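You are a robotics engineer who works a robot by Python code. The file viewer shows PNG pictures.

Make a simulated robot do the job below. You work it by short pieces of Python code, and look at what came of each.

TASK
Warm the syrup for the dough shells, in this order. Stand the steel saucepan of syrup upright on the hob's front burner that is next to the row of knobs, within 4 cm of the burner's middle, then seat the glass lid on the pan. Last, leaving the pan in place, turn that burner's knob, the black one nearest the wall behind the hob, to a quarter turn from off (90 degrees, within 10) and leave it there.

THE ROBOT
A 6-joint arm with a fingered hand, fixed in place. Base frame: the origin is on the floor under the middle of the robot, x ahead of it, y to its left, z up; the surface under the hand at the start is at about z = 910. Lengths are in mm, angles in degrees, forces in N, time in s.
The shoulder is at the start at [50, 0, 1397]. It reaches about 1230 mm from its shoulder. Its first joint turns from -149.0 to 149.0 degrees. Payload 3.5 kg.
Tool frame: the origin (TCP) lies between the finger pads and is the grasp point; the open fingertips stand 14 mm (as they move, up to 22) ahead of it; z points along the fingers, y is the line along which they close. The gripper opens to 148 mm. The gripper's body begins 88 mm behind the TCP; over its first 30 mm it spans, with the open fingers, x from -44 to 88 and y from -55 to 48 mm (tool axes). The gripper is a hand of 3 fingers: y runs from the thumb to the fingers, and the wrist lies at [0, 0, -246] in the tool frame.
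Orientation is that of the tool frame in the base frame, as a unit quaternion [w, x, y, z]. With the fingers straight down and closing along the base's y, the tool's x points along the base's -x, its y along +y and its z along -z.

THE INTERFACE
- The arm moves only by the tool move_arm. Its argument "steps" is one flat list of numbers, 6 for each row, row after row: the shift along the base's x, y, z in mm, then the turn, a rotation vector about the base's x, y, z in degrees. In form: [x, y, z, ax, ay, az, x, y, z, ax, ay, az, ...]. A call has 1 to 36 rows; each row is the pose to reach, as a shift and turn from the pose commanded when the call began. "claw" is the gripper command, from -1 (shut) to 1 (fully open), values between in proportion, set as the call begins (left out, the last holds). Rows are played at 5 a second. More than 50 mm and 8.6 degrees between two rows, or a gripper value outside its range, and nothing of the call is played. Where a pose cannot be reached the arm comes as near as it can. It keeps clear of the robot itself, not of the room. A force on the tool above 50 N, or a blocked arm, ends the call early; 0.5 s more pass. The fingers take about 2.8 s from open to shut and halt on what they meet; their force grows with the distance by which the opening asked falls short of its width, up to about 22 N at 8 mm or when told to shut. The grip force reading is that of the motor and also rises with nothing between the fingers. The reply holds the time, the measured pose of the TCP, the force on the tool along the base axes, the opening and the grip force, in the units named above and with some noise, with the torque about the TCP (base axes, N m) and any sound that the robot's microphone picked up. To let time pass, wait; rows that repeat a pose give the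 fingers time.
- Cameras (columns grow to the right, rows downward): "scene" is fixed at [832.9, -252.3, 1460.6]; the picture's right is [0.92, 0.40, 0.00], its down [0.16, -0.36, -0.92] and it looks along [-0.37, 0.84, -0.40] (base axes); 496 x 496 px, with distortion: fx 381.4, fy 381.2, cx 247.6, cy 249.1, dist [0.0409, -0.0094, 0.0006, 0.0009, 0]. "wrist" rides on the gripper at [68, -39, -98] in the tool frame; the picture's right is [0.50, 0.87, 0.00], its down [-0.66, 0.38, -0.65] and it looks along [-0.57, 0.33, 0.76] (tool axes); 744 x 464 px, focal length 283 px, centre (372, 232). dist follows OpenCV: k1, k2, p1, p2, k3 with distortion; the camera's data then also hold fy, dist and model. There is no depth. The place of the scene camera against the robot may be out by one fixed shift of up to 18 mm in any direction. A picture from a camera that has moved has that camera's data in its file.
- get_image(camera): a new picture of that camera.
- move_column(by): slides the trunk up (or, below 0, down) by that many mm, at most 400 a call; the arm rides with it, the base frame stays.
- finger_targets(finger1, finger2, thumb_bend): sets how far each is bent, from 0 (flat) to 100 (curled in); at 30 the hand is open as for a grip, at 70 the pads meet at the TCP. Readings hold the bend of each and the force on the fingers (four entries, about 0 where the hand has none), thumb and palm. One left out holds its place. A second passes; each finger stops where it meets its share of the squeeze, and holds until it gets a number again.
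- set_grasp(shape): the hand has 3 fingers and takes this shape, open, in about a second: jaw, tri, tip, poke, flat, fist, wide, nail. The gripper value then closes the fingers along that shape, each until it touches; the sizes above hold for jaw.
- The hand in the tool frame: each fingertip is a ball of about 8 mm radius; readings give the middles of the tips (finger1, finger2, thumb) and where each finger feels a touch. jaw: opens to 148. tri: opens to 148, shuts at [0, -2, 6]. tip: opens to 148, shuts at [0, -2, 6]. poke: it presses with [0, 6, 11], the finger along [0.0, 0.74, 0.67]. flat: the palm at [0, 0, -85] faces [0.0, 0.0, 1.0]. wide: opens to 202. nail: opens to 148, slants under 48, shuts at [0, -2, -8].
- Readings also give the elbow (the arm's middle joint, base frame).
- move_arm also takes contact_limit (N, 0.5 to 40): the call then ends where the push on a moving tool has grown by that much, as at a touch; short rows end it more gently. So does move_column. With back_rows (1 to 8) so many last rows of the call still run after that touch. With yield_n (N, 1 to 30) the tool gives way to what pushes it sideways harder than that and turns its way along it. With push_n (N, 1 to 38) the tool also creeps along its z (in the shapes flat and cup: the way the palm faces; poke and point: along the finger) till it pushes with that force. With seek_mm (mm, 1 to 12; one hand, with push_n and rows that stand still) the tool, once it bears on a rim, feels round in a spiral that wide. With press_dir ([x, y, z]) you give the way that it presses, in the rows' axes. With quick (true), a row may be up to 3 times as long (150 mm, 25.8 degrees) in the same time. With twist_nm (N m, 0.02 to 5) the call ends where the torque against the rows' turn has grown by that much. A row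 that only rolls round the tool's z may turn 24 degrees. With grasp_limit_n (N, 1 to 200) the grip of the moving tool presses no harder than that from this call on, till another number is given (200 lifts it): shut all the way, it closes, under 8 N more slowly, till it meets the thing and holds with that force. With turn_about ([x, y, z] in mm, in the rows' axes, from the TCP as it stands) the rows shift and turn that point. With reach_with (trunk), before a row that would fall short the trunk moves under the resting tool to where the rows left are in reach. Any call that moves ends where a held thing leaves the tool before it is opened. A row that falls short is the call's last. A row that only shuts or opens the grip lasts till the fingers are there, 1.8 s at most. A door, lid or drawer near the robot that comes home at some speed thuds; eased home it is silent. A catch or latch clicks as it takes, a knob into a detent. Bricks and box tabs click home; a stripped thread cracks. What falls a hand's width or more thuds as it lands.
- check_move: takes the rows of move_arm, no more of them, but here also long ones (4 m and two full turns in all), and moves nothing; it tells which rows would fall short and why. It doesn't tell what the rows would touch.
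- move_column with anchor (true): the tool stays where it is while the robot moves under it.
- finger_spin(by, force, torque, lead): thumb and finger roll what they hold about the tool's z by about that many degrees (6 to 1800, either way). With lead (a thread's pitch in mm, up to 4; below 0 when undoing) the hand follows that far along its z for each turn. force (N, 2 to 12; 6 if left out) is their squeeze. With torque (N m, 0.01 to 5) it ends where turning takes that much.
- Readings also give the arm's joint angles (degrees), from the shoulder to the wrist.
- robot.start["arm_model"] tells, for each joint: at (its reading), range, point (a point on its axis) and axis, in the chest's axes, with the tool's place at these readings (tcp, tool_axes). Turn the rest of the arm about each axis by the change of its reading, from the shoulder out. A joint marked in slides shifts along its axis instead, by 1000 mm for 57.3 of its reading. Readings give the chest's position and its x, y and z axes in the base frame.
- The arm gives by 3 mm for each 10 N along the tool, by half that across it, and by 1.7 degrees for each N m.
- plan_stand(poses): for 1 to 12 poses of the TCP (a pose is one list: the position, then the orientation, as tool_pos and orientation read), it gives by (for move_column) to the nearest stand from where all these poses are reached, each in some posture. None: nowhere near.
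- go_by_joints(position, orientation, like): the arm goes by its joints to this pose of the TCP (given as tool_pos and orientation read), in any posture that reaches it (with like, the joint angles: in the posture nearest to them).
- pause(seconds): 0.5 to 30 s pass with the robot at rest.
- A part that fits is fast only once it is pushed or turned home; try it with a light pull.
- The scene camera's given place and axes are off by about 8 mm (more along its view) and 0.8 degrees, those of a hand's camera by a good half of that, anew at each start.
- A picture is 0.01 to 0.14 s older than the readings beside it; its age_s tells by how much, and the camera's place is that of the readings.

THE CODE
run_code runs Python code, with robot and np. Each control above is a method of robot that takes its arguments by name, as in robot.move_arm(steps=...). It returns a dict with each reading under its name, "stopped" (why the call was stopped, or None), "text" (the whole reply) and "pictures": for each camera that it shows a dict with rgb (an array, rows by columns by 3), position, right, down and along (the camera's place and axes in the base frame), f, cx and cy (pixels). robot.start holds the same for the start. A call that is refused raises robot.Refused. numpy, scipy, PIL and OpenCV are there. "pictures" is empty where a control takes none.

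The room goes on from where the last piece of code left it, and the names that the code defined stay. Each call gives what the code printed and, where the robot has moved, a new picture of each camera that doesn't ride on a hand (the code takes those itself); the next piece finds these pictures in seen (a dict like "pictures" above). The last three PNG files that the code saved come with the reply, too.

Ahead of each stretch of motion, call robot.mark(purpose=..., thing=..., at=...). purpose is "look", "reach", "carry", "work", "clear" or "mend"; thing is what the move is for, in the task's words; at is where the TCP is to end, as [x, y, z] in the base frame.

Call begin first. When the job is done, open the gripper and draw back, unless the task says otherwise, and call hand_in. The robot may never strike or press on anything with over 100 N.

Request:
begin()

```text
The code runs in /workdir/runs/start0.
time: 0.0
tool_pos: [100.2, 497.8, 1150.3]
orientation: [-0.001, 0.001, 1.0, 0.0]
contact_force: [0.3, -0.4, -0.5]
ft_torque: [0.01, -0.02, 0.01]
width: 147.8
grasp_force: 0.0
shape: jaw
bend: [30.0, 30.0, 30.0]
finger forces: [0.0, 0.0, 0.0, 0.1, 0.1, 0.0]
fingertips: [[70.8, 41.5, 5.6], [-71.0, 40.7, 5.9], [-0.3, -82.4, 6.2]]
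joint angles: [-84.2, 0.0, 1.7, 1.7, 0.0, -90.0, -5.8]
elbow: [90.9, 399.2, 1396.3]
trunk travel left (down, up): [-912.0, 58.0]
chest position: [-0.4, -0.7, 1396.5]
chest axes: [[1.0, 0.0, 0.0], [0.0, 1.0, -0.0001], [0.0, 0.0001, 1.0]]
at 0 s; pictures: scene
```

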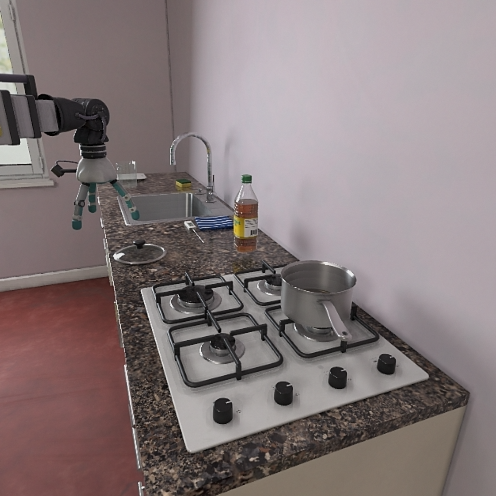

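```python
from PIL import Image
import cv2, json
print({k:v for k,v in robot.start.items() if k not in ('pictures','text')})
s=robot.get_image(camera='scene'); w=robot.get_image(camera='wrist')
for r in (s,w):
    for k,p in r['pictures'].items():
        print(k,{a:b for a,b in p.items() if a!='rgb'})
S0=s['pictures']['scene']; W0=w['pictures']['wrist']
Image.fromarray(S0['rgb']).resize((1488,1488),Image.LANCZOS).save('s.png')
Image.fromarray(W0['rgb']).resize((1488,928),Image.LANCZOS).save('w.png')
```

```text
{'stopped': None, 'time': 0.0, 'tool_pos': [100.2, 497.8, 1150.3], 'orientation': [-0.001, 0.001, 1.0, 0.0], 'contact_force': [0.3, -0.4, -0.5], 'ft_torque': [0.01, -0.02, 0.01], 'width': 147.8, 'grasp_force': 0.0, 'shape': 'jaw', 'bend': [30.0, 30.0, 30.0], 'finger forces': [0.0, 0.0, 0.0, 0.1, 0.1, 0.0], 'fingertips': [[70.8, 41.5, 5.6], [-71.0, 40.7, 5.9], [-0.3, -82.4, 6.2]], 'joint angles': [-84.2, 0.0, 1.7, 1.7, 0.0, -90.0, -5.8], 'elbow': [90.9, 399.2, 1396.3], 'trunk travel left (down, up)': [-912.0, 58.0], 'chest position': [-0.4, -0.7, 1396.5], 'chest axes': [[1.0, 0.0, 0.0], [0.0, 1.0, -0.0001], [0.0, 0.0001, 1.0]], 'arm_model': {'at': [-84.23, 0.0, 1.73, 1.73, -0.01, -90.0, -5.78], 'range': [[-147.0, 147.0], [0.0, 0.0], [0.0, 16.0], [0.0, 16.0], [-164.0, 164.0], [-115.0, 115.0], [-172.0, 172.0]], 'point': [[50.0, -0.2, -109.9], [50.0, -0.2, 0.1], [85.3, 348.3, 0.1], [90.3, 398.3, 0.1], [90.3, 398.3, 0.1], [100.4, 497.8, 0.1], [100.4, 497.8, -64.9]], 'axis': [[0.0, 0.0001, -1.0], [0.0, 0.0, 0.0], [0.1006, 0.9949, 0.0001], [0.1006, 0.9949, 0.0001], [0.1006, 0.9949, 0.0001], [0.9949, -0.1006, 0.0], [0.0001, 0.0001, -1.0]], 'slides': [False, False, True, True, False, False, False], 'tcp': [100.4, 497.8, -245.5], 'tool_axes': [[-1.0, 0.0, -0.0001], [0.0,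 1.0, 0.0001], [0.0001, 0.0001, -1.0]]}}
scene {'position': array([ 832.9, -252.3, 1460.6]), 'right': array([0.9171, 0.3986, 0.    ]), 'down': array([ 0.1584, -0.3644, -0.9177]), 'along': array([-0.3658,  0.8416, -0.3973]), 'f': 381.4, 'cx': 247.6, 'cy': 249.1, 'fy': 381.2, 'dist': array([ 0.0409, -0.0094,  0.0006,  0.0009,  0.    ]), 'model': 'radial', 'age_s': 0.078}
wrist {'position': array([  32.3,  458.7, 1250.1]), 'right': array([-4.993e-01,  8.664e-01, -1.000e-04]), 'down': array([0.6556, 0.3778, 0.6537]), 'along': array([ 0.5664,  0.3264, -0.7567]), 'f': 282.6, 'cx': 372.0, 'cy': 232.0, 'age_s': 0.092}
at 0 s; pictures: s.png, w.png
```

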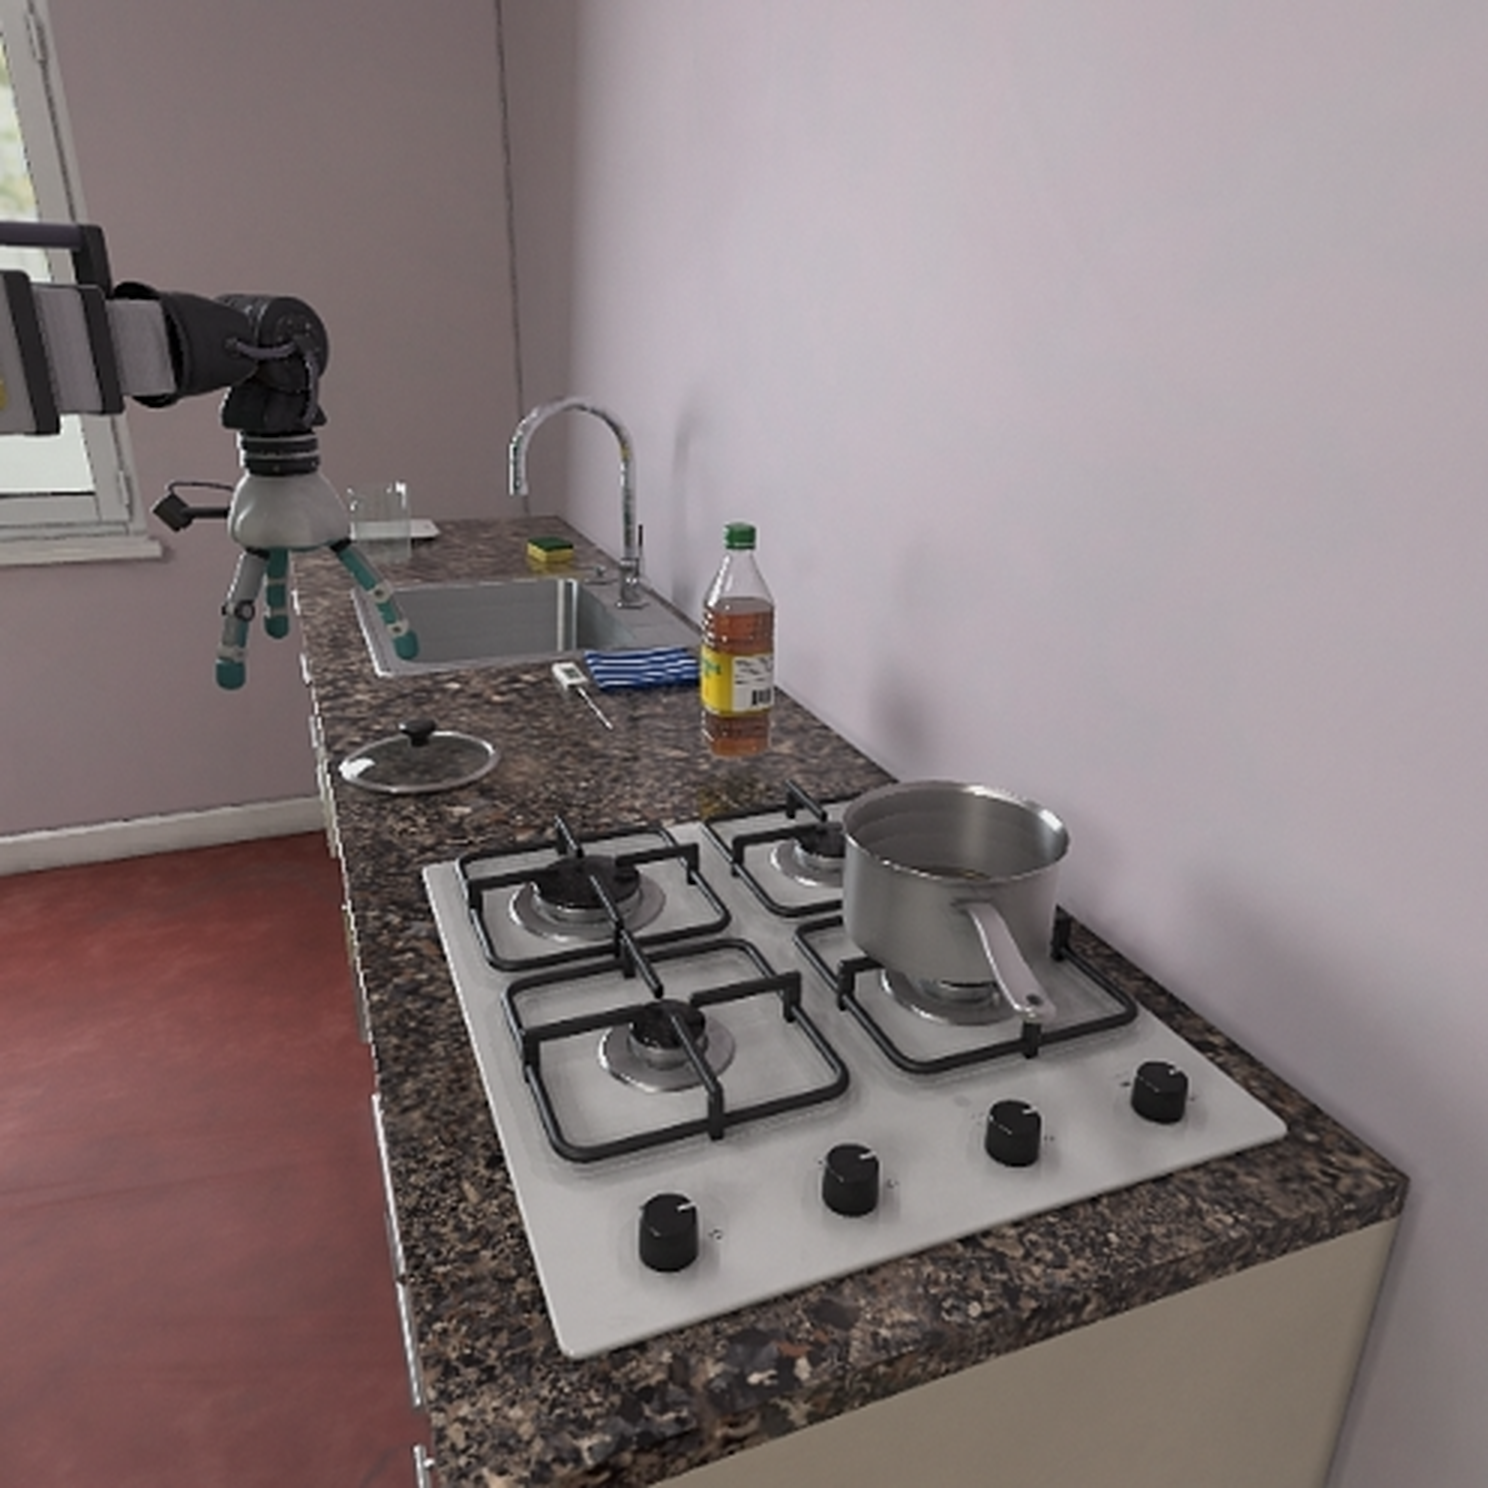

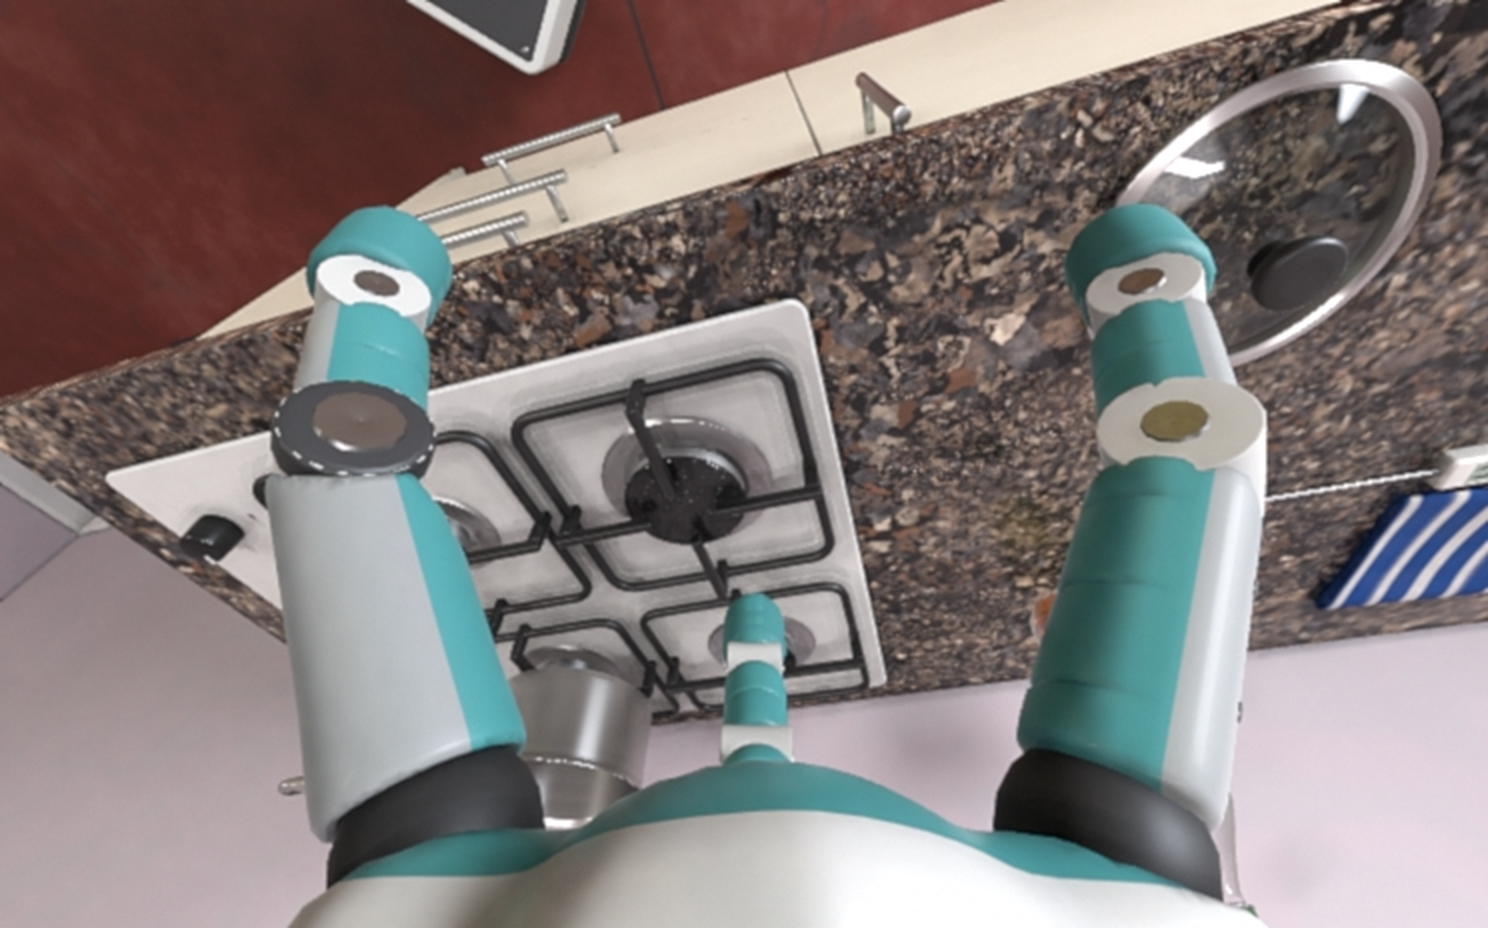

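```python
from scipy.spatial.transform import Rotation as Rot
from scipy.optimize import least_squares
np.set_printoptions(precision=1,suppress=True)
def camR(c): return np.array([c['right'],c['down'],c['along']],float)
def K(c): return np.array([[c['f'],0,c['cx']],[0,c.get('fy',c['f']),c['cy']],[0,0,1.]])
def ray(c,u,v):
    d=np.array(c.get('dist',np.zeros(5)),float)
    p=cv2.undistortPoints(np.array([[[u,v]]],float),K(c),d)[0,0]
    r=camR(c).T@np.array([p[0],p[1],1.]); return r/np.linalg.norm(r)
def onz(c,u,v,z):
    r=ray(c,u,v); o=np.array(c['position'],float); return o+r*(z-o[2])/r[2]
def proj(c,P):
    P=np.atleast_2d(np.array(P,float)); Q=(P-np.array(c['position']))@camR(c).T
    d=np.array(c.get('dist',np.zeros(5)),float)
    return cv2.projectPoints(Q,np.zeros(3),np.zeros(3),K(c),d)[0][:,0]
def tri(obs):
    A=np.zeros((3,3));b=np.zeros(3)
    for c,u,v in obs:
        r=ray(c,u,v);M=np.eye(3)-np.outer(r,r);A+=M;b+=M@np.array(c['position'])
    P=np.linalg.solve(A,b)
    return P,[float(np.linalg.norm(np.cross(P-np.array(c['position']),ray(c,u,v))).round(1)) for c,u,v in obs]
def crop(c,x0,y0,x1,y1,k,name,pts=None,grid=10,gain=1.0):
    a=np.clip(c['rgb'].astype(float)*gain,0,255).astype(np.uint8)
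    im=np.array(Image.fromarray(a[y0:y1,x0:x1]).resize(((x1-x0)*k,(y1-y0)*k),Image.BICUBIC)).copy()
    if grid:
        for x in range((x0//grid+1)*grid,x1,grid):
            X=int((x-x0+.5)*k); cv2.line(im,(X,0),(X,8),(255,255,0),1); cv2.putText(im,str(x),(X-12,20),0,.4,(255,255,0),1)
        for y in range((y0//grid+1)*grid,y1,grid):
            Y=int((y-y0+.5)*k); cv2.line(im,(0,Y),(8,Y),(255,255,0),1); cv2.putText(im,str(y),(10,Y+4),0,.4,(255,255,0),1)
    if pts is not None:
        for u,v in pts: cv2.circle(im,(int((u-x0+.5)*k),int((v-y0+.5)*k)),2,(255,0,0),-1)
    Image.fromarray(im).save(name)
def s3(u,v): return (S0,(u+.5)/3-.5,(v+.5)/3-.5)
def w2(u,v): return (W0,(u+.5)/2-.5,(v+.5)/2-.5)
print('hob corner far front',tri([s3(422,866),w2(802,297)]))
print('hob corner near front',tri([s3(566,1362),w2(103,474)]))
print('lid knob',tri([s3(418,725),w2(1305,275)]))
print('knob1',tri([s3(668,1208),w2(203,545)]))
print('big burner',tri([s3(587,876),w2(686,505)]))
for n,p in dict(c1=(422,866),c2=(566,1362),c3=(1292,1130),wallc=(1408,1178),wall2=(897,780),wall3=(557,517),fe=(432,1480),fe2=(340,860)).items():
    print(n,onz(*s3(*p),912))
print(proj(S0,[[100.2-70.8,497.8+41.5,1144.5],[171,538.5,1144.5],[100.5,415.4,1144]])*3+1)
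crop(S0,260,245,380,365,10,'a.png'); crop(S0,340,330,440,400,12,'b.png'); crop(S0,100,225,180,275,14,'c.png')
```

```text
hob corner far front (array([140.9, 557.2, 900.1]), [14.7, 14.7])
hob corner near front (array([567.8, 138.4, 892.3]), [14.2, 14.2])
lid knob (array([-16.5, 757. , 956.2]), [15.0, 15.0])
knob1 (array([580.8, 231.5, 922.6]), [10.8, 10.8])
big burner (array([323.4, 567.5, 925.8]), [13.0, 13.0])
c1 [155.5 520.8 912. ]
c2 [570.4 112.1 912. ]
c3 [926.6 461.6 912. ]
wallc [993.3 444.4 912. ]
wall2 [523.  896.1 912. ]
wall3 [-582.8 1947.2  912. ]
fe [544.4  32.4 912. ]
fe2 [ 74.3 499.  912. ]
[[297.4 615.3]
 [419.8 634.1]
 [255.3 665.6]]
at 0 s; pictures: a.png, b.png, c.png
```

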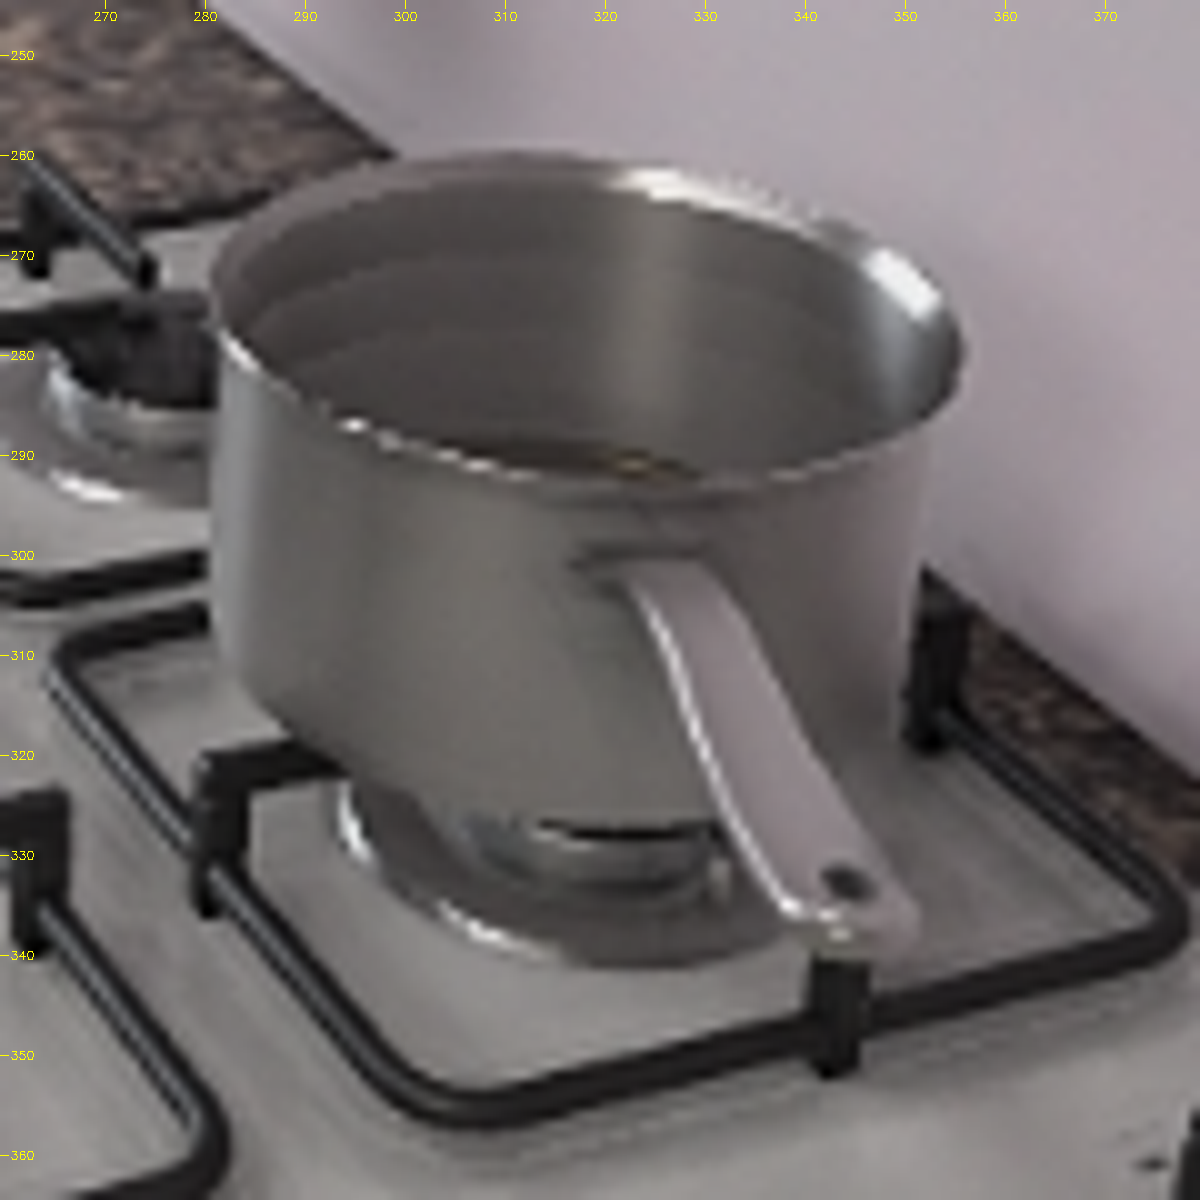

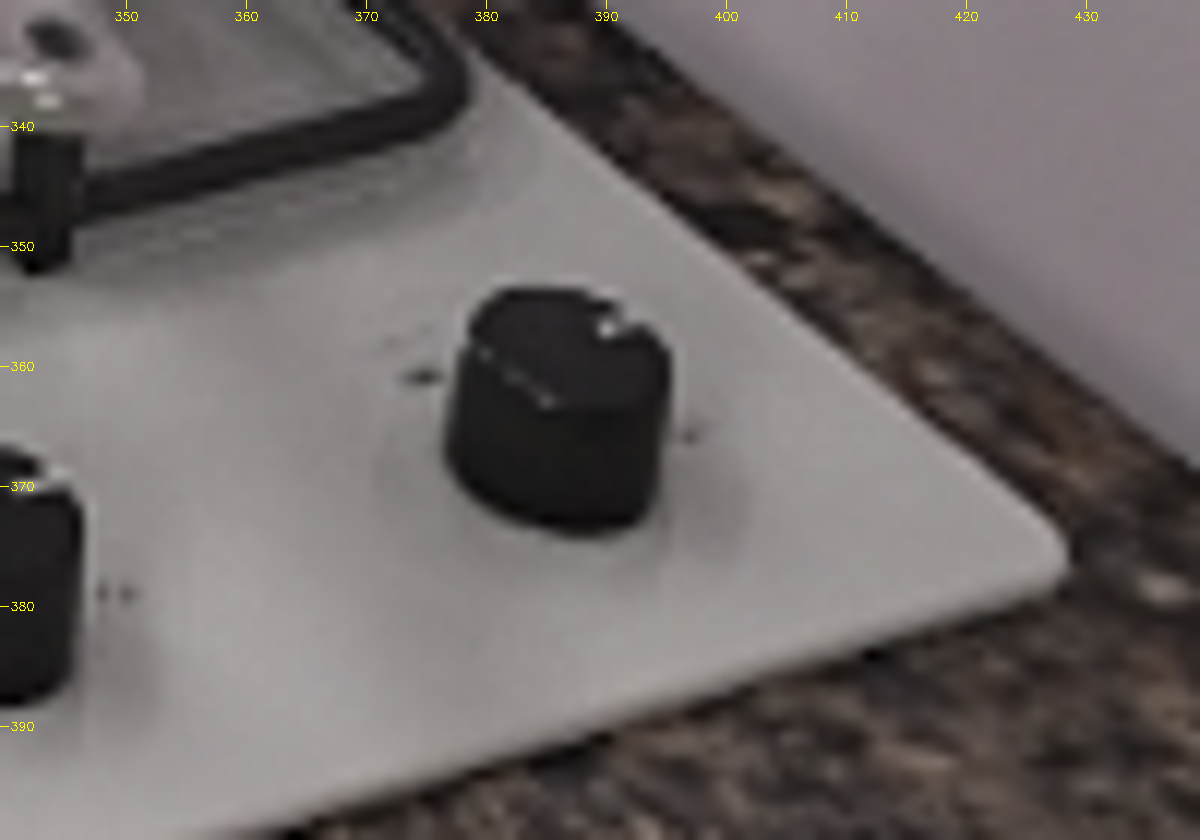

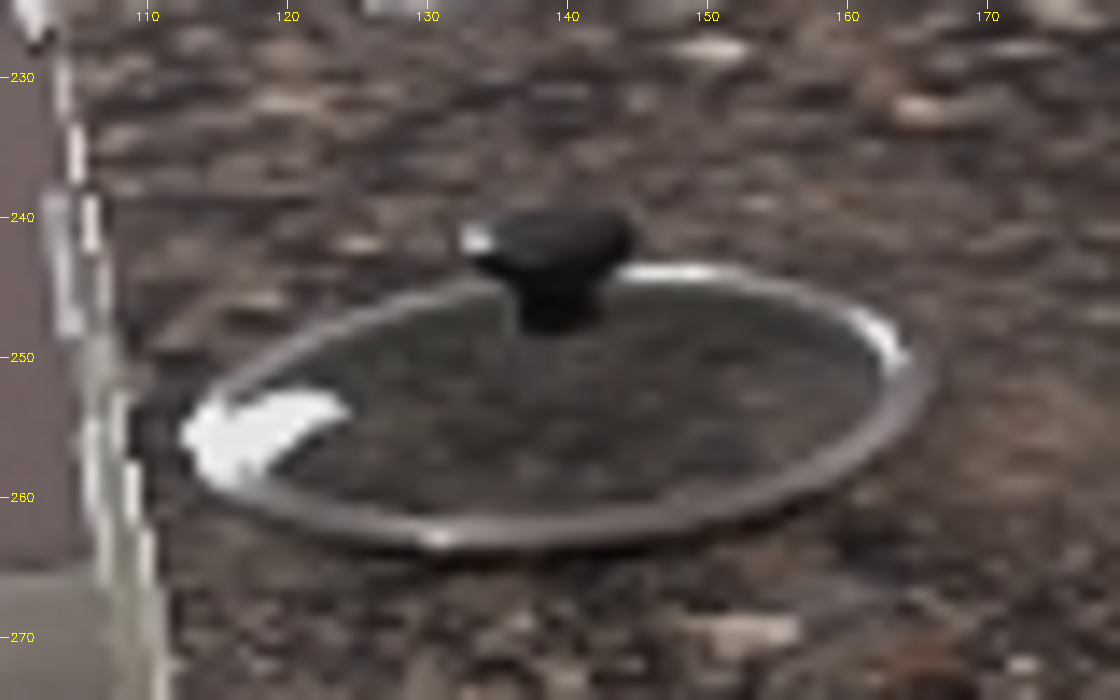

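```python
def snap(cam,n=6):
    ps=[robot.get_image(camera=cam)['pictures'][cam] for i in range(n)]
    c=dict(ps[-1]); c['rgb']=np.mean([p['rgb'].astype(float) for p in ps],0).round().astype(np.uint8)
    for k in ('position','right','down','along'): c[k]=np.mean([p[k] for p in ps],0)
    return c
S0=snap('scene'); W0=snap('wrist')
print(robot.get_image(camera='scene')['text'] if 1 else '')
crop(S0,45,130,150,240,10,'a.png',gain=1.3); crop(S0,130,255,300,400,8,'b.png',gain=1.2); crop(W0,230,130,460,420,5,'c.png')
```

```text
taken
at 0 s; pictures: a.png, b.png, c.png
```

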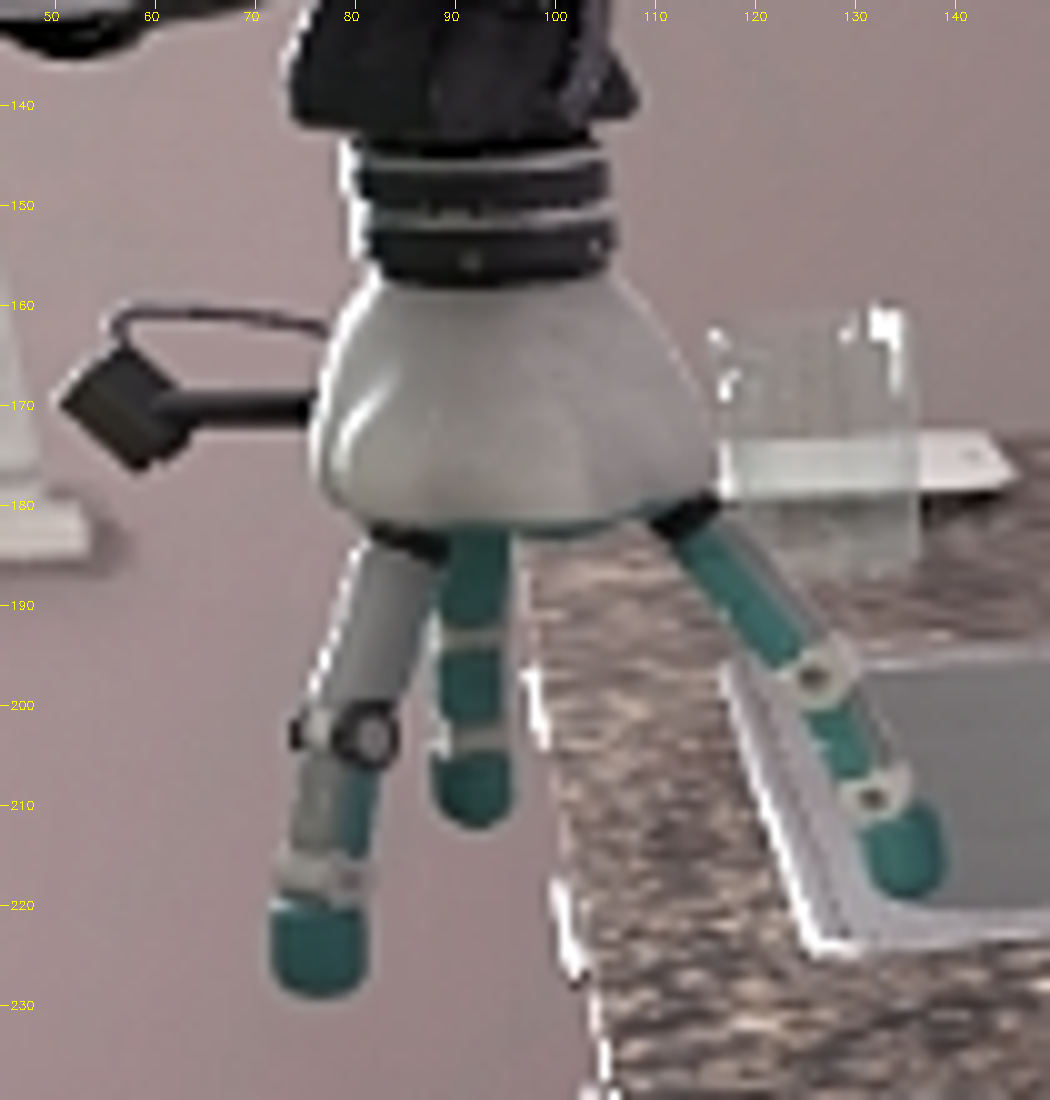

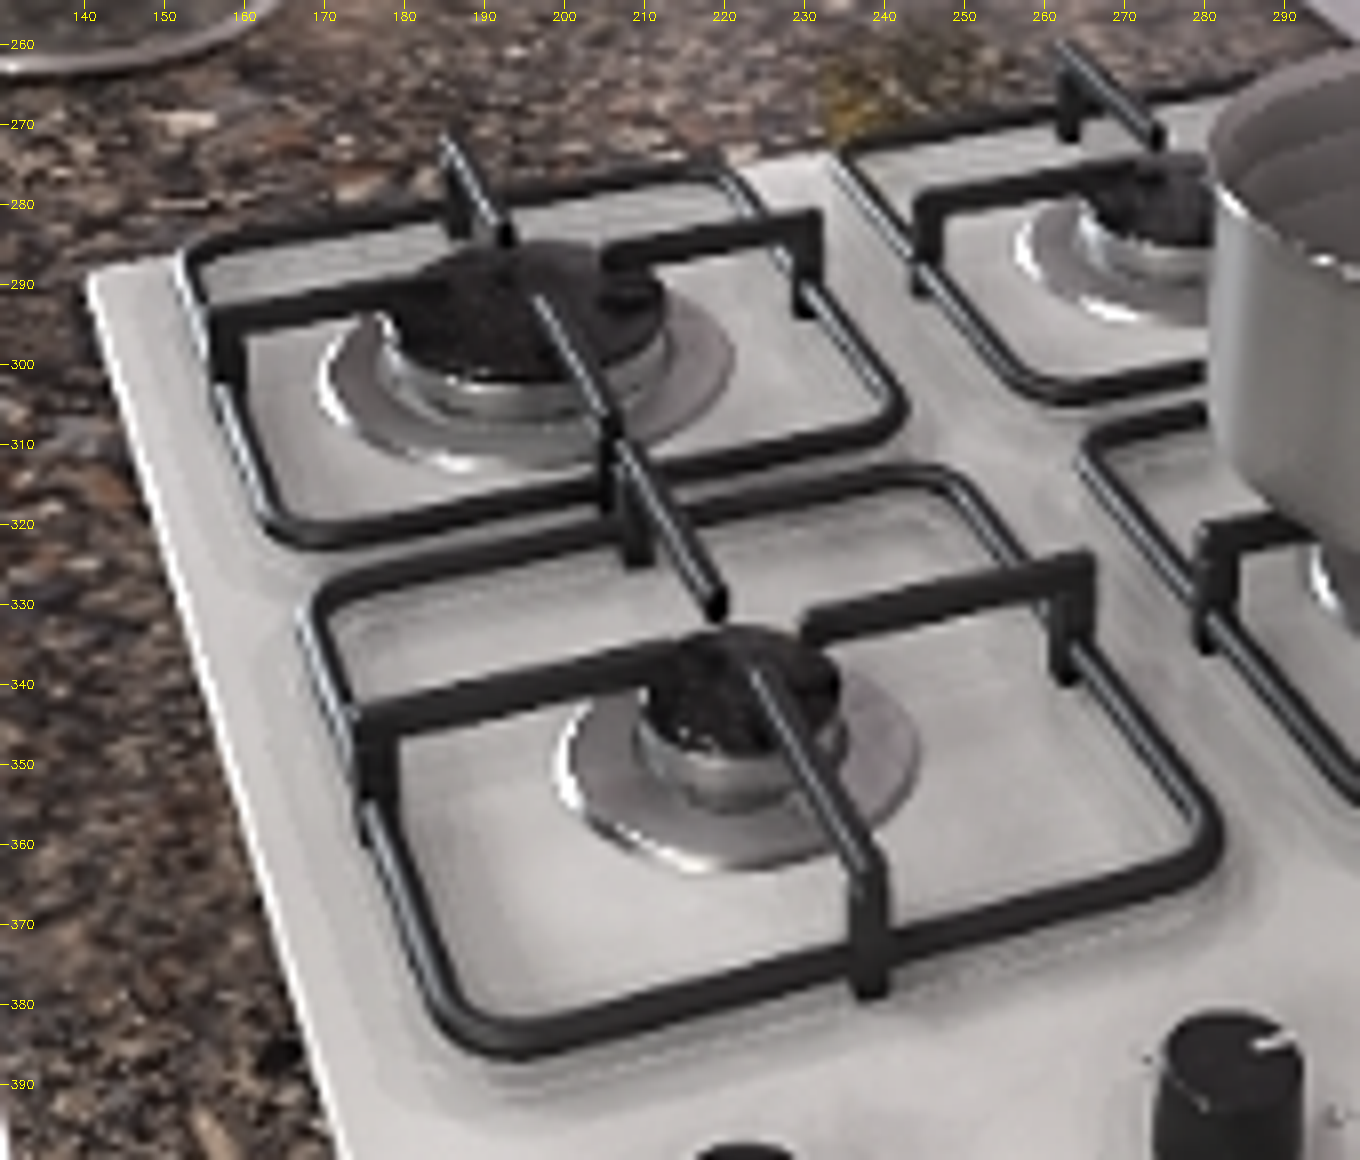

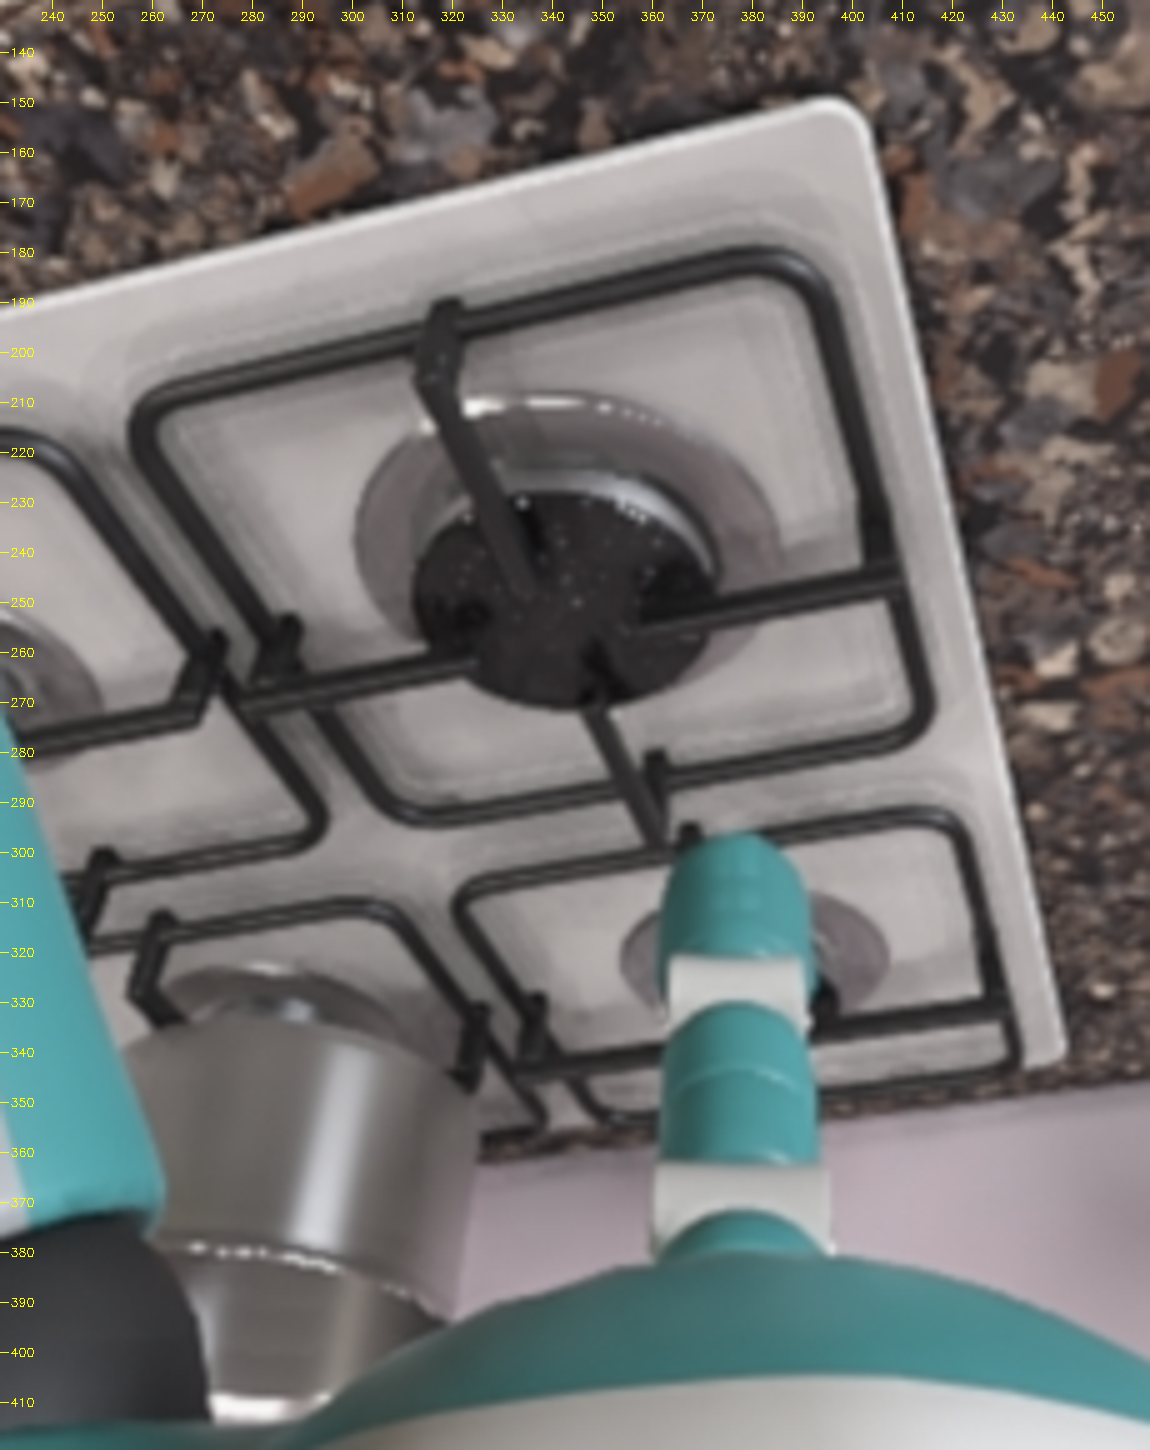

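```python
def corr(c,p):
    c=dict(c); R=camR(c); 
    c['position']=np.array(c['position'])+R.T@p[:3]
    R2=Rot.from_rotvec(np.radians(p[3:6])).as_matrix()@R
    U,_,Vt=np.linalg.svd(R2); R2=U@Vt
    c['right'],c['down'],c['along']=R2; return c
def px(x0,y0,k): return lambda X,Y:(x0+X/k-.5,y0+Y/k-.5)
sb=px(130,255,8); wc=px(230,130,5); sa=px(45,130,10); sp=px(260,245,10)
CAM={'S0':S0,'W0':W0}
OBS=[]  # (cam, feature, (u,v), sigma)
for f,p in {'FN-a0':(870,992),'FN+b0':(1066,680),'FN+b1':(1090,553),'FN-b0':(378,842),'FN-b1':(358,712),'FN+a0':(637,562),'FF+b0':(805,313),'FF+b1':(819,211),'FF-b1':(210,313),'FF+a1':(446,136),'FF+a0':(460,236),'BF-b0':(925,292),'BF-b1':(916,197),'BF+a1':(1062,46),'BF+a0':(1069,138),'BN-b0':(1209,649),'BN-b1':(1201,525),'c_ff':(86,273)}.items(): OBS.append(('S0',f,sb(*p),.7))
OBS+=[('S0','BN-a0',sp(836,1072),.7),('S0','BN+b0',sp(928,748),.7),('S0','c_nf',s3(566,1362)[1:],1.2),('S0','c_nb',s3(1294,1131)[1:],1.2)]
for f,p in {'FF-b0':(447,306),'FF-b1':(428,385),'FF+a0':(872,501),'FF+a1':(903,577),'FF-a0':(290,622),'FF-a1':(245,708),'FF+b0':(656,756),'FF+b1':(658,845),'FN+a0':(216,637),'FN+a1':(198,716),'FN+b0':(103,855),'BN-b0':(162,917),'BN-b1':(137,993),'BN+a0':(477,1008),'BN+a1':(475,1088),'BF-a0':(537,998),'BF-a1':(515,1072),'BF-b0':(690,828),'BF+a1':(1009,1008),'c_ff':(860,88),'c_fb':(1070,1058)}.items(): OBS.append(('W0',f,wc(*p),.8))
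OBS+=[('W0','c_nf',w2(100,473)[1:],1.5)]
FIX=[('S0',[100.3-70.9,497.8+41,1144.5],sa(473,785),.6),('S0',[100.3+70.9,497.8+41,1144.5],sa(905,857),.6),('S0',[100.3,497.8-82.2,1144.5],sa(320,950),.6)]
names=['ox','oy','yaw','z0','da','db','h','ha','hb','a0','a1','b0','b1']
x0=dict(ox=510,oy=390,yaw=45.5,z0=915,da=225,db=240,h=40,ha=100,hb=100,a0=-230,a1=350,b0=-130,b1=370)
FREE={}
def feat(f,m):
    if f in FREE: return np.array([m[f+'x'],m[f+'y'],m[f+'z']])
    t=np.radians(m['yaw']); B=np.array([np.cos(t),np.sin(t),0]);A=np.array([-np.sin(t),np.cos(t),0]); O=np.array([m['ox'],m['oy'],m['z0']])
    if f.startswith('c_'): return O+A*(m['a1'] if f[2]=='f' else m['a0'])+B*(m['b0'] if f[3]=='f' else m['b1'])
    C=O+(m['db']*B if f[0]=='B' else 0)+(m['da']*A if f[1]=='F' else 0)
    if len(f)==2: return C
    sg=1 if f[2]=='+' else -1; top=f[4]=='1'
    D,hh=(A,m['ha']) if f[3]=='a' else (B,m['hb'])
    return C+sg*D*(hh+(5 if top else 0))+np.array([0,0,m['h'] if top else 0])
def solve(verbose=True):
    global M,PS,PW
    nm=list(x0)
    def res(x):
        m=dict(zip(nm,x[12:])); cs={k:corr(c,x[:6] if k[0]=='S' else x[6:12]) for k,c in CAM.items()}
        r=[(proj(cs[c],feat(f,m))[0]-uv)/s for c,f,uv,s in OBS]+[(proj(cs[c],P)[0]-uv)/s for c,P,uv,s in FIX]
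        r+=[x[:3]/12,x[3:6]/.6,x[6:9]/3,x[9:12]/.35,[(m['z0']-915)/5]]
        return np.concatenate(r)
    o=least_squares(res,np.r_[np.zeros(12),list(x0.values())],loss='soft_l1')
    M=dict(zip(nm,o.x[12:])); PS=o.x[:6]; PW=o.x[6:12]
    sd=np.sqrt(np.diag(np.linalg.inv(o.jac.T@o.jac)))
    print('PS',PS.round(2).tolist(),'PW',PW.round(2).tolist()); print({k:(round(v,1),round(s,1)) for (k,v),s in zip(M.items(),sd[12:])})
    r=o.fun
    print('rms',np.sqrt(np.mean(r**2)),[(OBS[i][0],OBS[i][1],r[2*i:2*i+2].round(1)) for i in range(len(OBS)) if np.abs(r[2*i:2*i+2]).max()>1.8], r[2*len(OBS):2*len(OBS)+2*len(FIX)])
solve()
Sc=corr(S0,PS); Wc=corr(W0,PW)
for f in ('FN','BN','c_nf','c_nb'): print(f,feat(f,M))
def fitcircle(obs,init,fixz=None,fixr=None):
    def res(x):
        z=fixz if fixz is not None else x[2]; R=fixr if fixr is not None else x[3]
        r=[]
        for c,pts in obs:
            for u,v in pts:
                P=onz(c,u,v,z); d=P[:2]-x[:2]; Q=np.r_[x[:2]+d/np.linalg.norm(d)*R,z]
                T=np.r_[-d[1],d[0],0]/np.linalg.norm(d)
                q=proj(c,[Q,Q+T]); t=q[1]-q[0]; t/=np.linalg.norm(t)
                r.append(t[0]*(v-q[0][1])-t[1]*(u-q[0][0]))
        return np.r_[r,(x[2]-init[2])*1e-4,(x[3]-init[3])*1e-4]
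    o=least_squares(res,init); return o.x,np.sqrt(np.mean(o.fun**2))
rimS=[sp(*p) for p in [(209,290),(240,225),(330,178),(430,155),(530,151),(650,168),(780,203),(890,255),(950,310),(965,355),(935,420),(840,468),(720,492),(600,492),(470,470),(350,430),(250,368)]]
rimW=[wc(*p) for p in [(197,1247),(250,1250),(300,1258),(330,1266),(400,1290),(450,1320)]]
print('rim',fitcircle([(Sc,rimS),(Wc,rimW)],[680,550,1050,85]))
for z in (1040,1050,1060): print(z,fitcircle([(Sc,rimS)],[680,550,z,85],fixz=z))
sl=px(100,225,14)
lidS=[sl(*p) for p in [(182,440),(230,380),(350,318),(460,285),(680,265),(800,282),(890,320),(935,375),(900,440),(780,505),(600,542),(440,548),(300,525),(215,490)]]
lidW=[w2(*p)[1:] for p in [(1120,197),(1170,145),(1240,95),(1300,66),(1350,59),(1400,69),(1432,100),(1442,150),(1425,215),(1375,280),(1310,332),(1250,361)]]
print('lid',fitcircle([(Sc,lidS),(Wc,lidW)],[0,750,915,85]))
print('lidknob',tri([(Sc,*sl(552,232)),(Wc,*w2(1308,277)[1:])]))
print('handle end',tri([(Sc,*sp(860,930)),(Wc,*w2(280,788)[1:])]))
print('wall',onz(Sc,*s3(1408,1178)[1:],910),onz(Sc,*s3(897,780)[1:],910))
for p in [(668,1208),(852,1160),(1015,1116),(1163,1077)]: print('knob',onz(Sc,*s3(*p)[1:],M['z0']+30))
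```

```text
PS [-3.26, 3.7, 42.14, -1.25, -0.34, 0.74] PW [-0.58, 0.28, -7.85, -0.41, 0.05, -0.02]
{'ox': (np.float64(488.7), np.float64(5.3)), 'oy': (np.float64(408.5), np.float64(3.5)), 'yaw': (np.float64(45.3), np.float64(0.3)), 'z0': (np.float64(912.1), np.float64(3.4)), 'da': (np.float64(231.3), np.float64(3.0)), 'db': (np.float64(247.1), np.float64(3.5)), 'h': (np.float64(39.3), np.float64(0.9)), 'ha': (np.float64(101.8), np.float64(1.4)), 'hb': (np.float64(100.4), np.float64(1.5)), 'a0': (np.float64(-231.6), np.float64(3.5)), 'a1': (np.float64(356.1), np.float64(4.7)), 'b0': (np.float64(-133.9), np.float64(2.2)), 'b1': (np.float64(367.3), np.float64(6.1))}
rms 0.8466777013840724 [('W0', 'FF-b1', array([-0.7, -2.4])), ('W0', 'BN-b1', array([-1.9,  0.2])), ('W0', 'BF-a1', array([0.2, 2. ]))] [ 0.5  0.1 -0.6 -0.5 -0.2  0.2]
FN [488.7 408.5 912.1]
BN [662.5 584.1 912.1]
c_nf [559.  150.4 912.1]
c_nb [911.7 506.5 912.1]
rim (array([ 648. ,  594.7, 1044.8,   88.2]), np.float64(0.3529854097577122))
1040 (array([ 645.9,  604. , 1040. ,   89.3]), np.float64(0.3096105907848578))
1050 (array([ 650.1,  583.5, 1050. ,   87. ]), np.float64(0.30961058090687943))
1060 (array([ 654.3,  562.9, 1060. ,   84.8]), np.float64(0.3096105795890292))
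lid (array([-17.3, 775.3, 915.2,  91.2]), np.float64(0.7898530413358972))
lidknob (array([-18.8, 773.3, 961.1]), [2.2, 2.2])
handle end (array([ 753.1,  364. , 1047.7]), [1.0, 1.0])
wall [978.2 491.9 910. ] [501.9 965.5 910. ]
knob [575.4 240.1 942.1]
knob [660.2 321.2 942.1]
knob [743.4 403.4 942.1]
knob [826.9 485.5 942.1]
at 0 s; pictures: none, as the robot has not moved
```

```python
def quat(yaw):
    R=Rot.from_euler('z',yaw,degrees=True)*Rot.from_matrix(np.diag([-1.,1,-1])); q=R.as_quat(); return [q[3],q[0],q[1],q[2]]
def Rof(r):
    q=r['orientation']; return Rot.from_quat([q[1],q[2],q[3],q[0]])
def yawof(r):
    m=Rof(r).as_matrix(); return np.degrees(np.arctan2(-m[0,1],m[1,1]))
def show(r):
    for k,v in r.items():
        if k not in('pictures','text','chest axes','chest position','elbow'): print(k,':',v)
    print('yaw',round(yawof(r),1))
print(robot.check_move(steps=[548,97,-20,0,0,-35.5, 548,97,-115,0,0,-35.5, 389,-90,-105,0,0,-35.5])['text'])
print(robot.plan_stand(poses=[[648,595,1130]+quat(-35.5),[648,595,1035]+quat(-35.5)])['text'])
print(robot.check_move(steps=[0,0,-100,0,0,0])['text'])
print(robot.check_move(steps=[-119,275,-200,0,0,0])['text'])
print(robot.check_move(steps=[727,-12,-220,0,0,-60])['text'])
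print('bottle',onz(Sc,*s3(738,745)[1:],910))
crop(W0,130,80,250,270,5,'a.png');crop(W0,510,80,650,270,5,'b.png');crop(W0,600,90,700,190,10,'c.png',gain=1.6)
```

```text
would fall short: row 1, 2, 3 (row 1: the arm can't take that pose from this posture; short by 487.0 mm and 31.0 degrees; no clear posture reaches the last pose from here; with reach_with the robot looks for a place from which the rows are in reach)
fingertips at the last pose, as now bent (base frame): [[455.0, 483.0, 1040.0], [571.0, 400.0, 1040.0], [442.0, 341.0, 1040.0]]
by: None
would fall short: row 1 (row 1: the arm can't take that pose from this posture; short by 100.0 mm and 0.0 degrees; the last pose is in reach with the trunk moved by -100.0 mm; with reach_with the robot looks for a place from which the rows are in reach)
fingertips at the last pose, as now bent (base frame): [[29.0, 539.0, 1045.0], [171.0, 539.0, 1045.0], [100.0, 416.0, 1045.0]]
would fall short: row 1 (row 1: the arm can't take that pose from this posture; short by 359.0 mm and 0.0 degrees; the last pose is in reach with the trunk moved by -200.0 mm; with reach_with the robot looks for a place from which the rows are in reach)
fingertips at the last pose, as now bent (base frame): [[-90.0, 814.0, 945.0], [52.0, 814.0, 945.0], [-19.0, 691.0, 945.0]]
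would fall short: row 1 (row 1: the arm can't take that pose from this posture; short by 755.0 mm and 59.0 degrees; no clear posture reaches the last pose from here; with reach_with the robot looks for a place from which the rows are in reach)
fingertips at the last pose, as now bent (base frame): [[827.0, 568.0, 925.0], [898.0, 445.0, 925.0], [756.0, 445.0, 925.0]]
bottle [292.5 985.3 910. ]
at 0 s; pictures: scene, a.png, b.png, c.png
```

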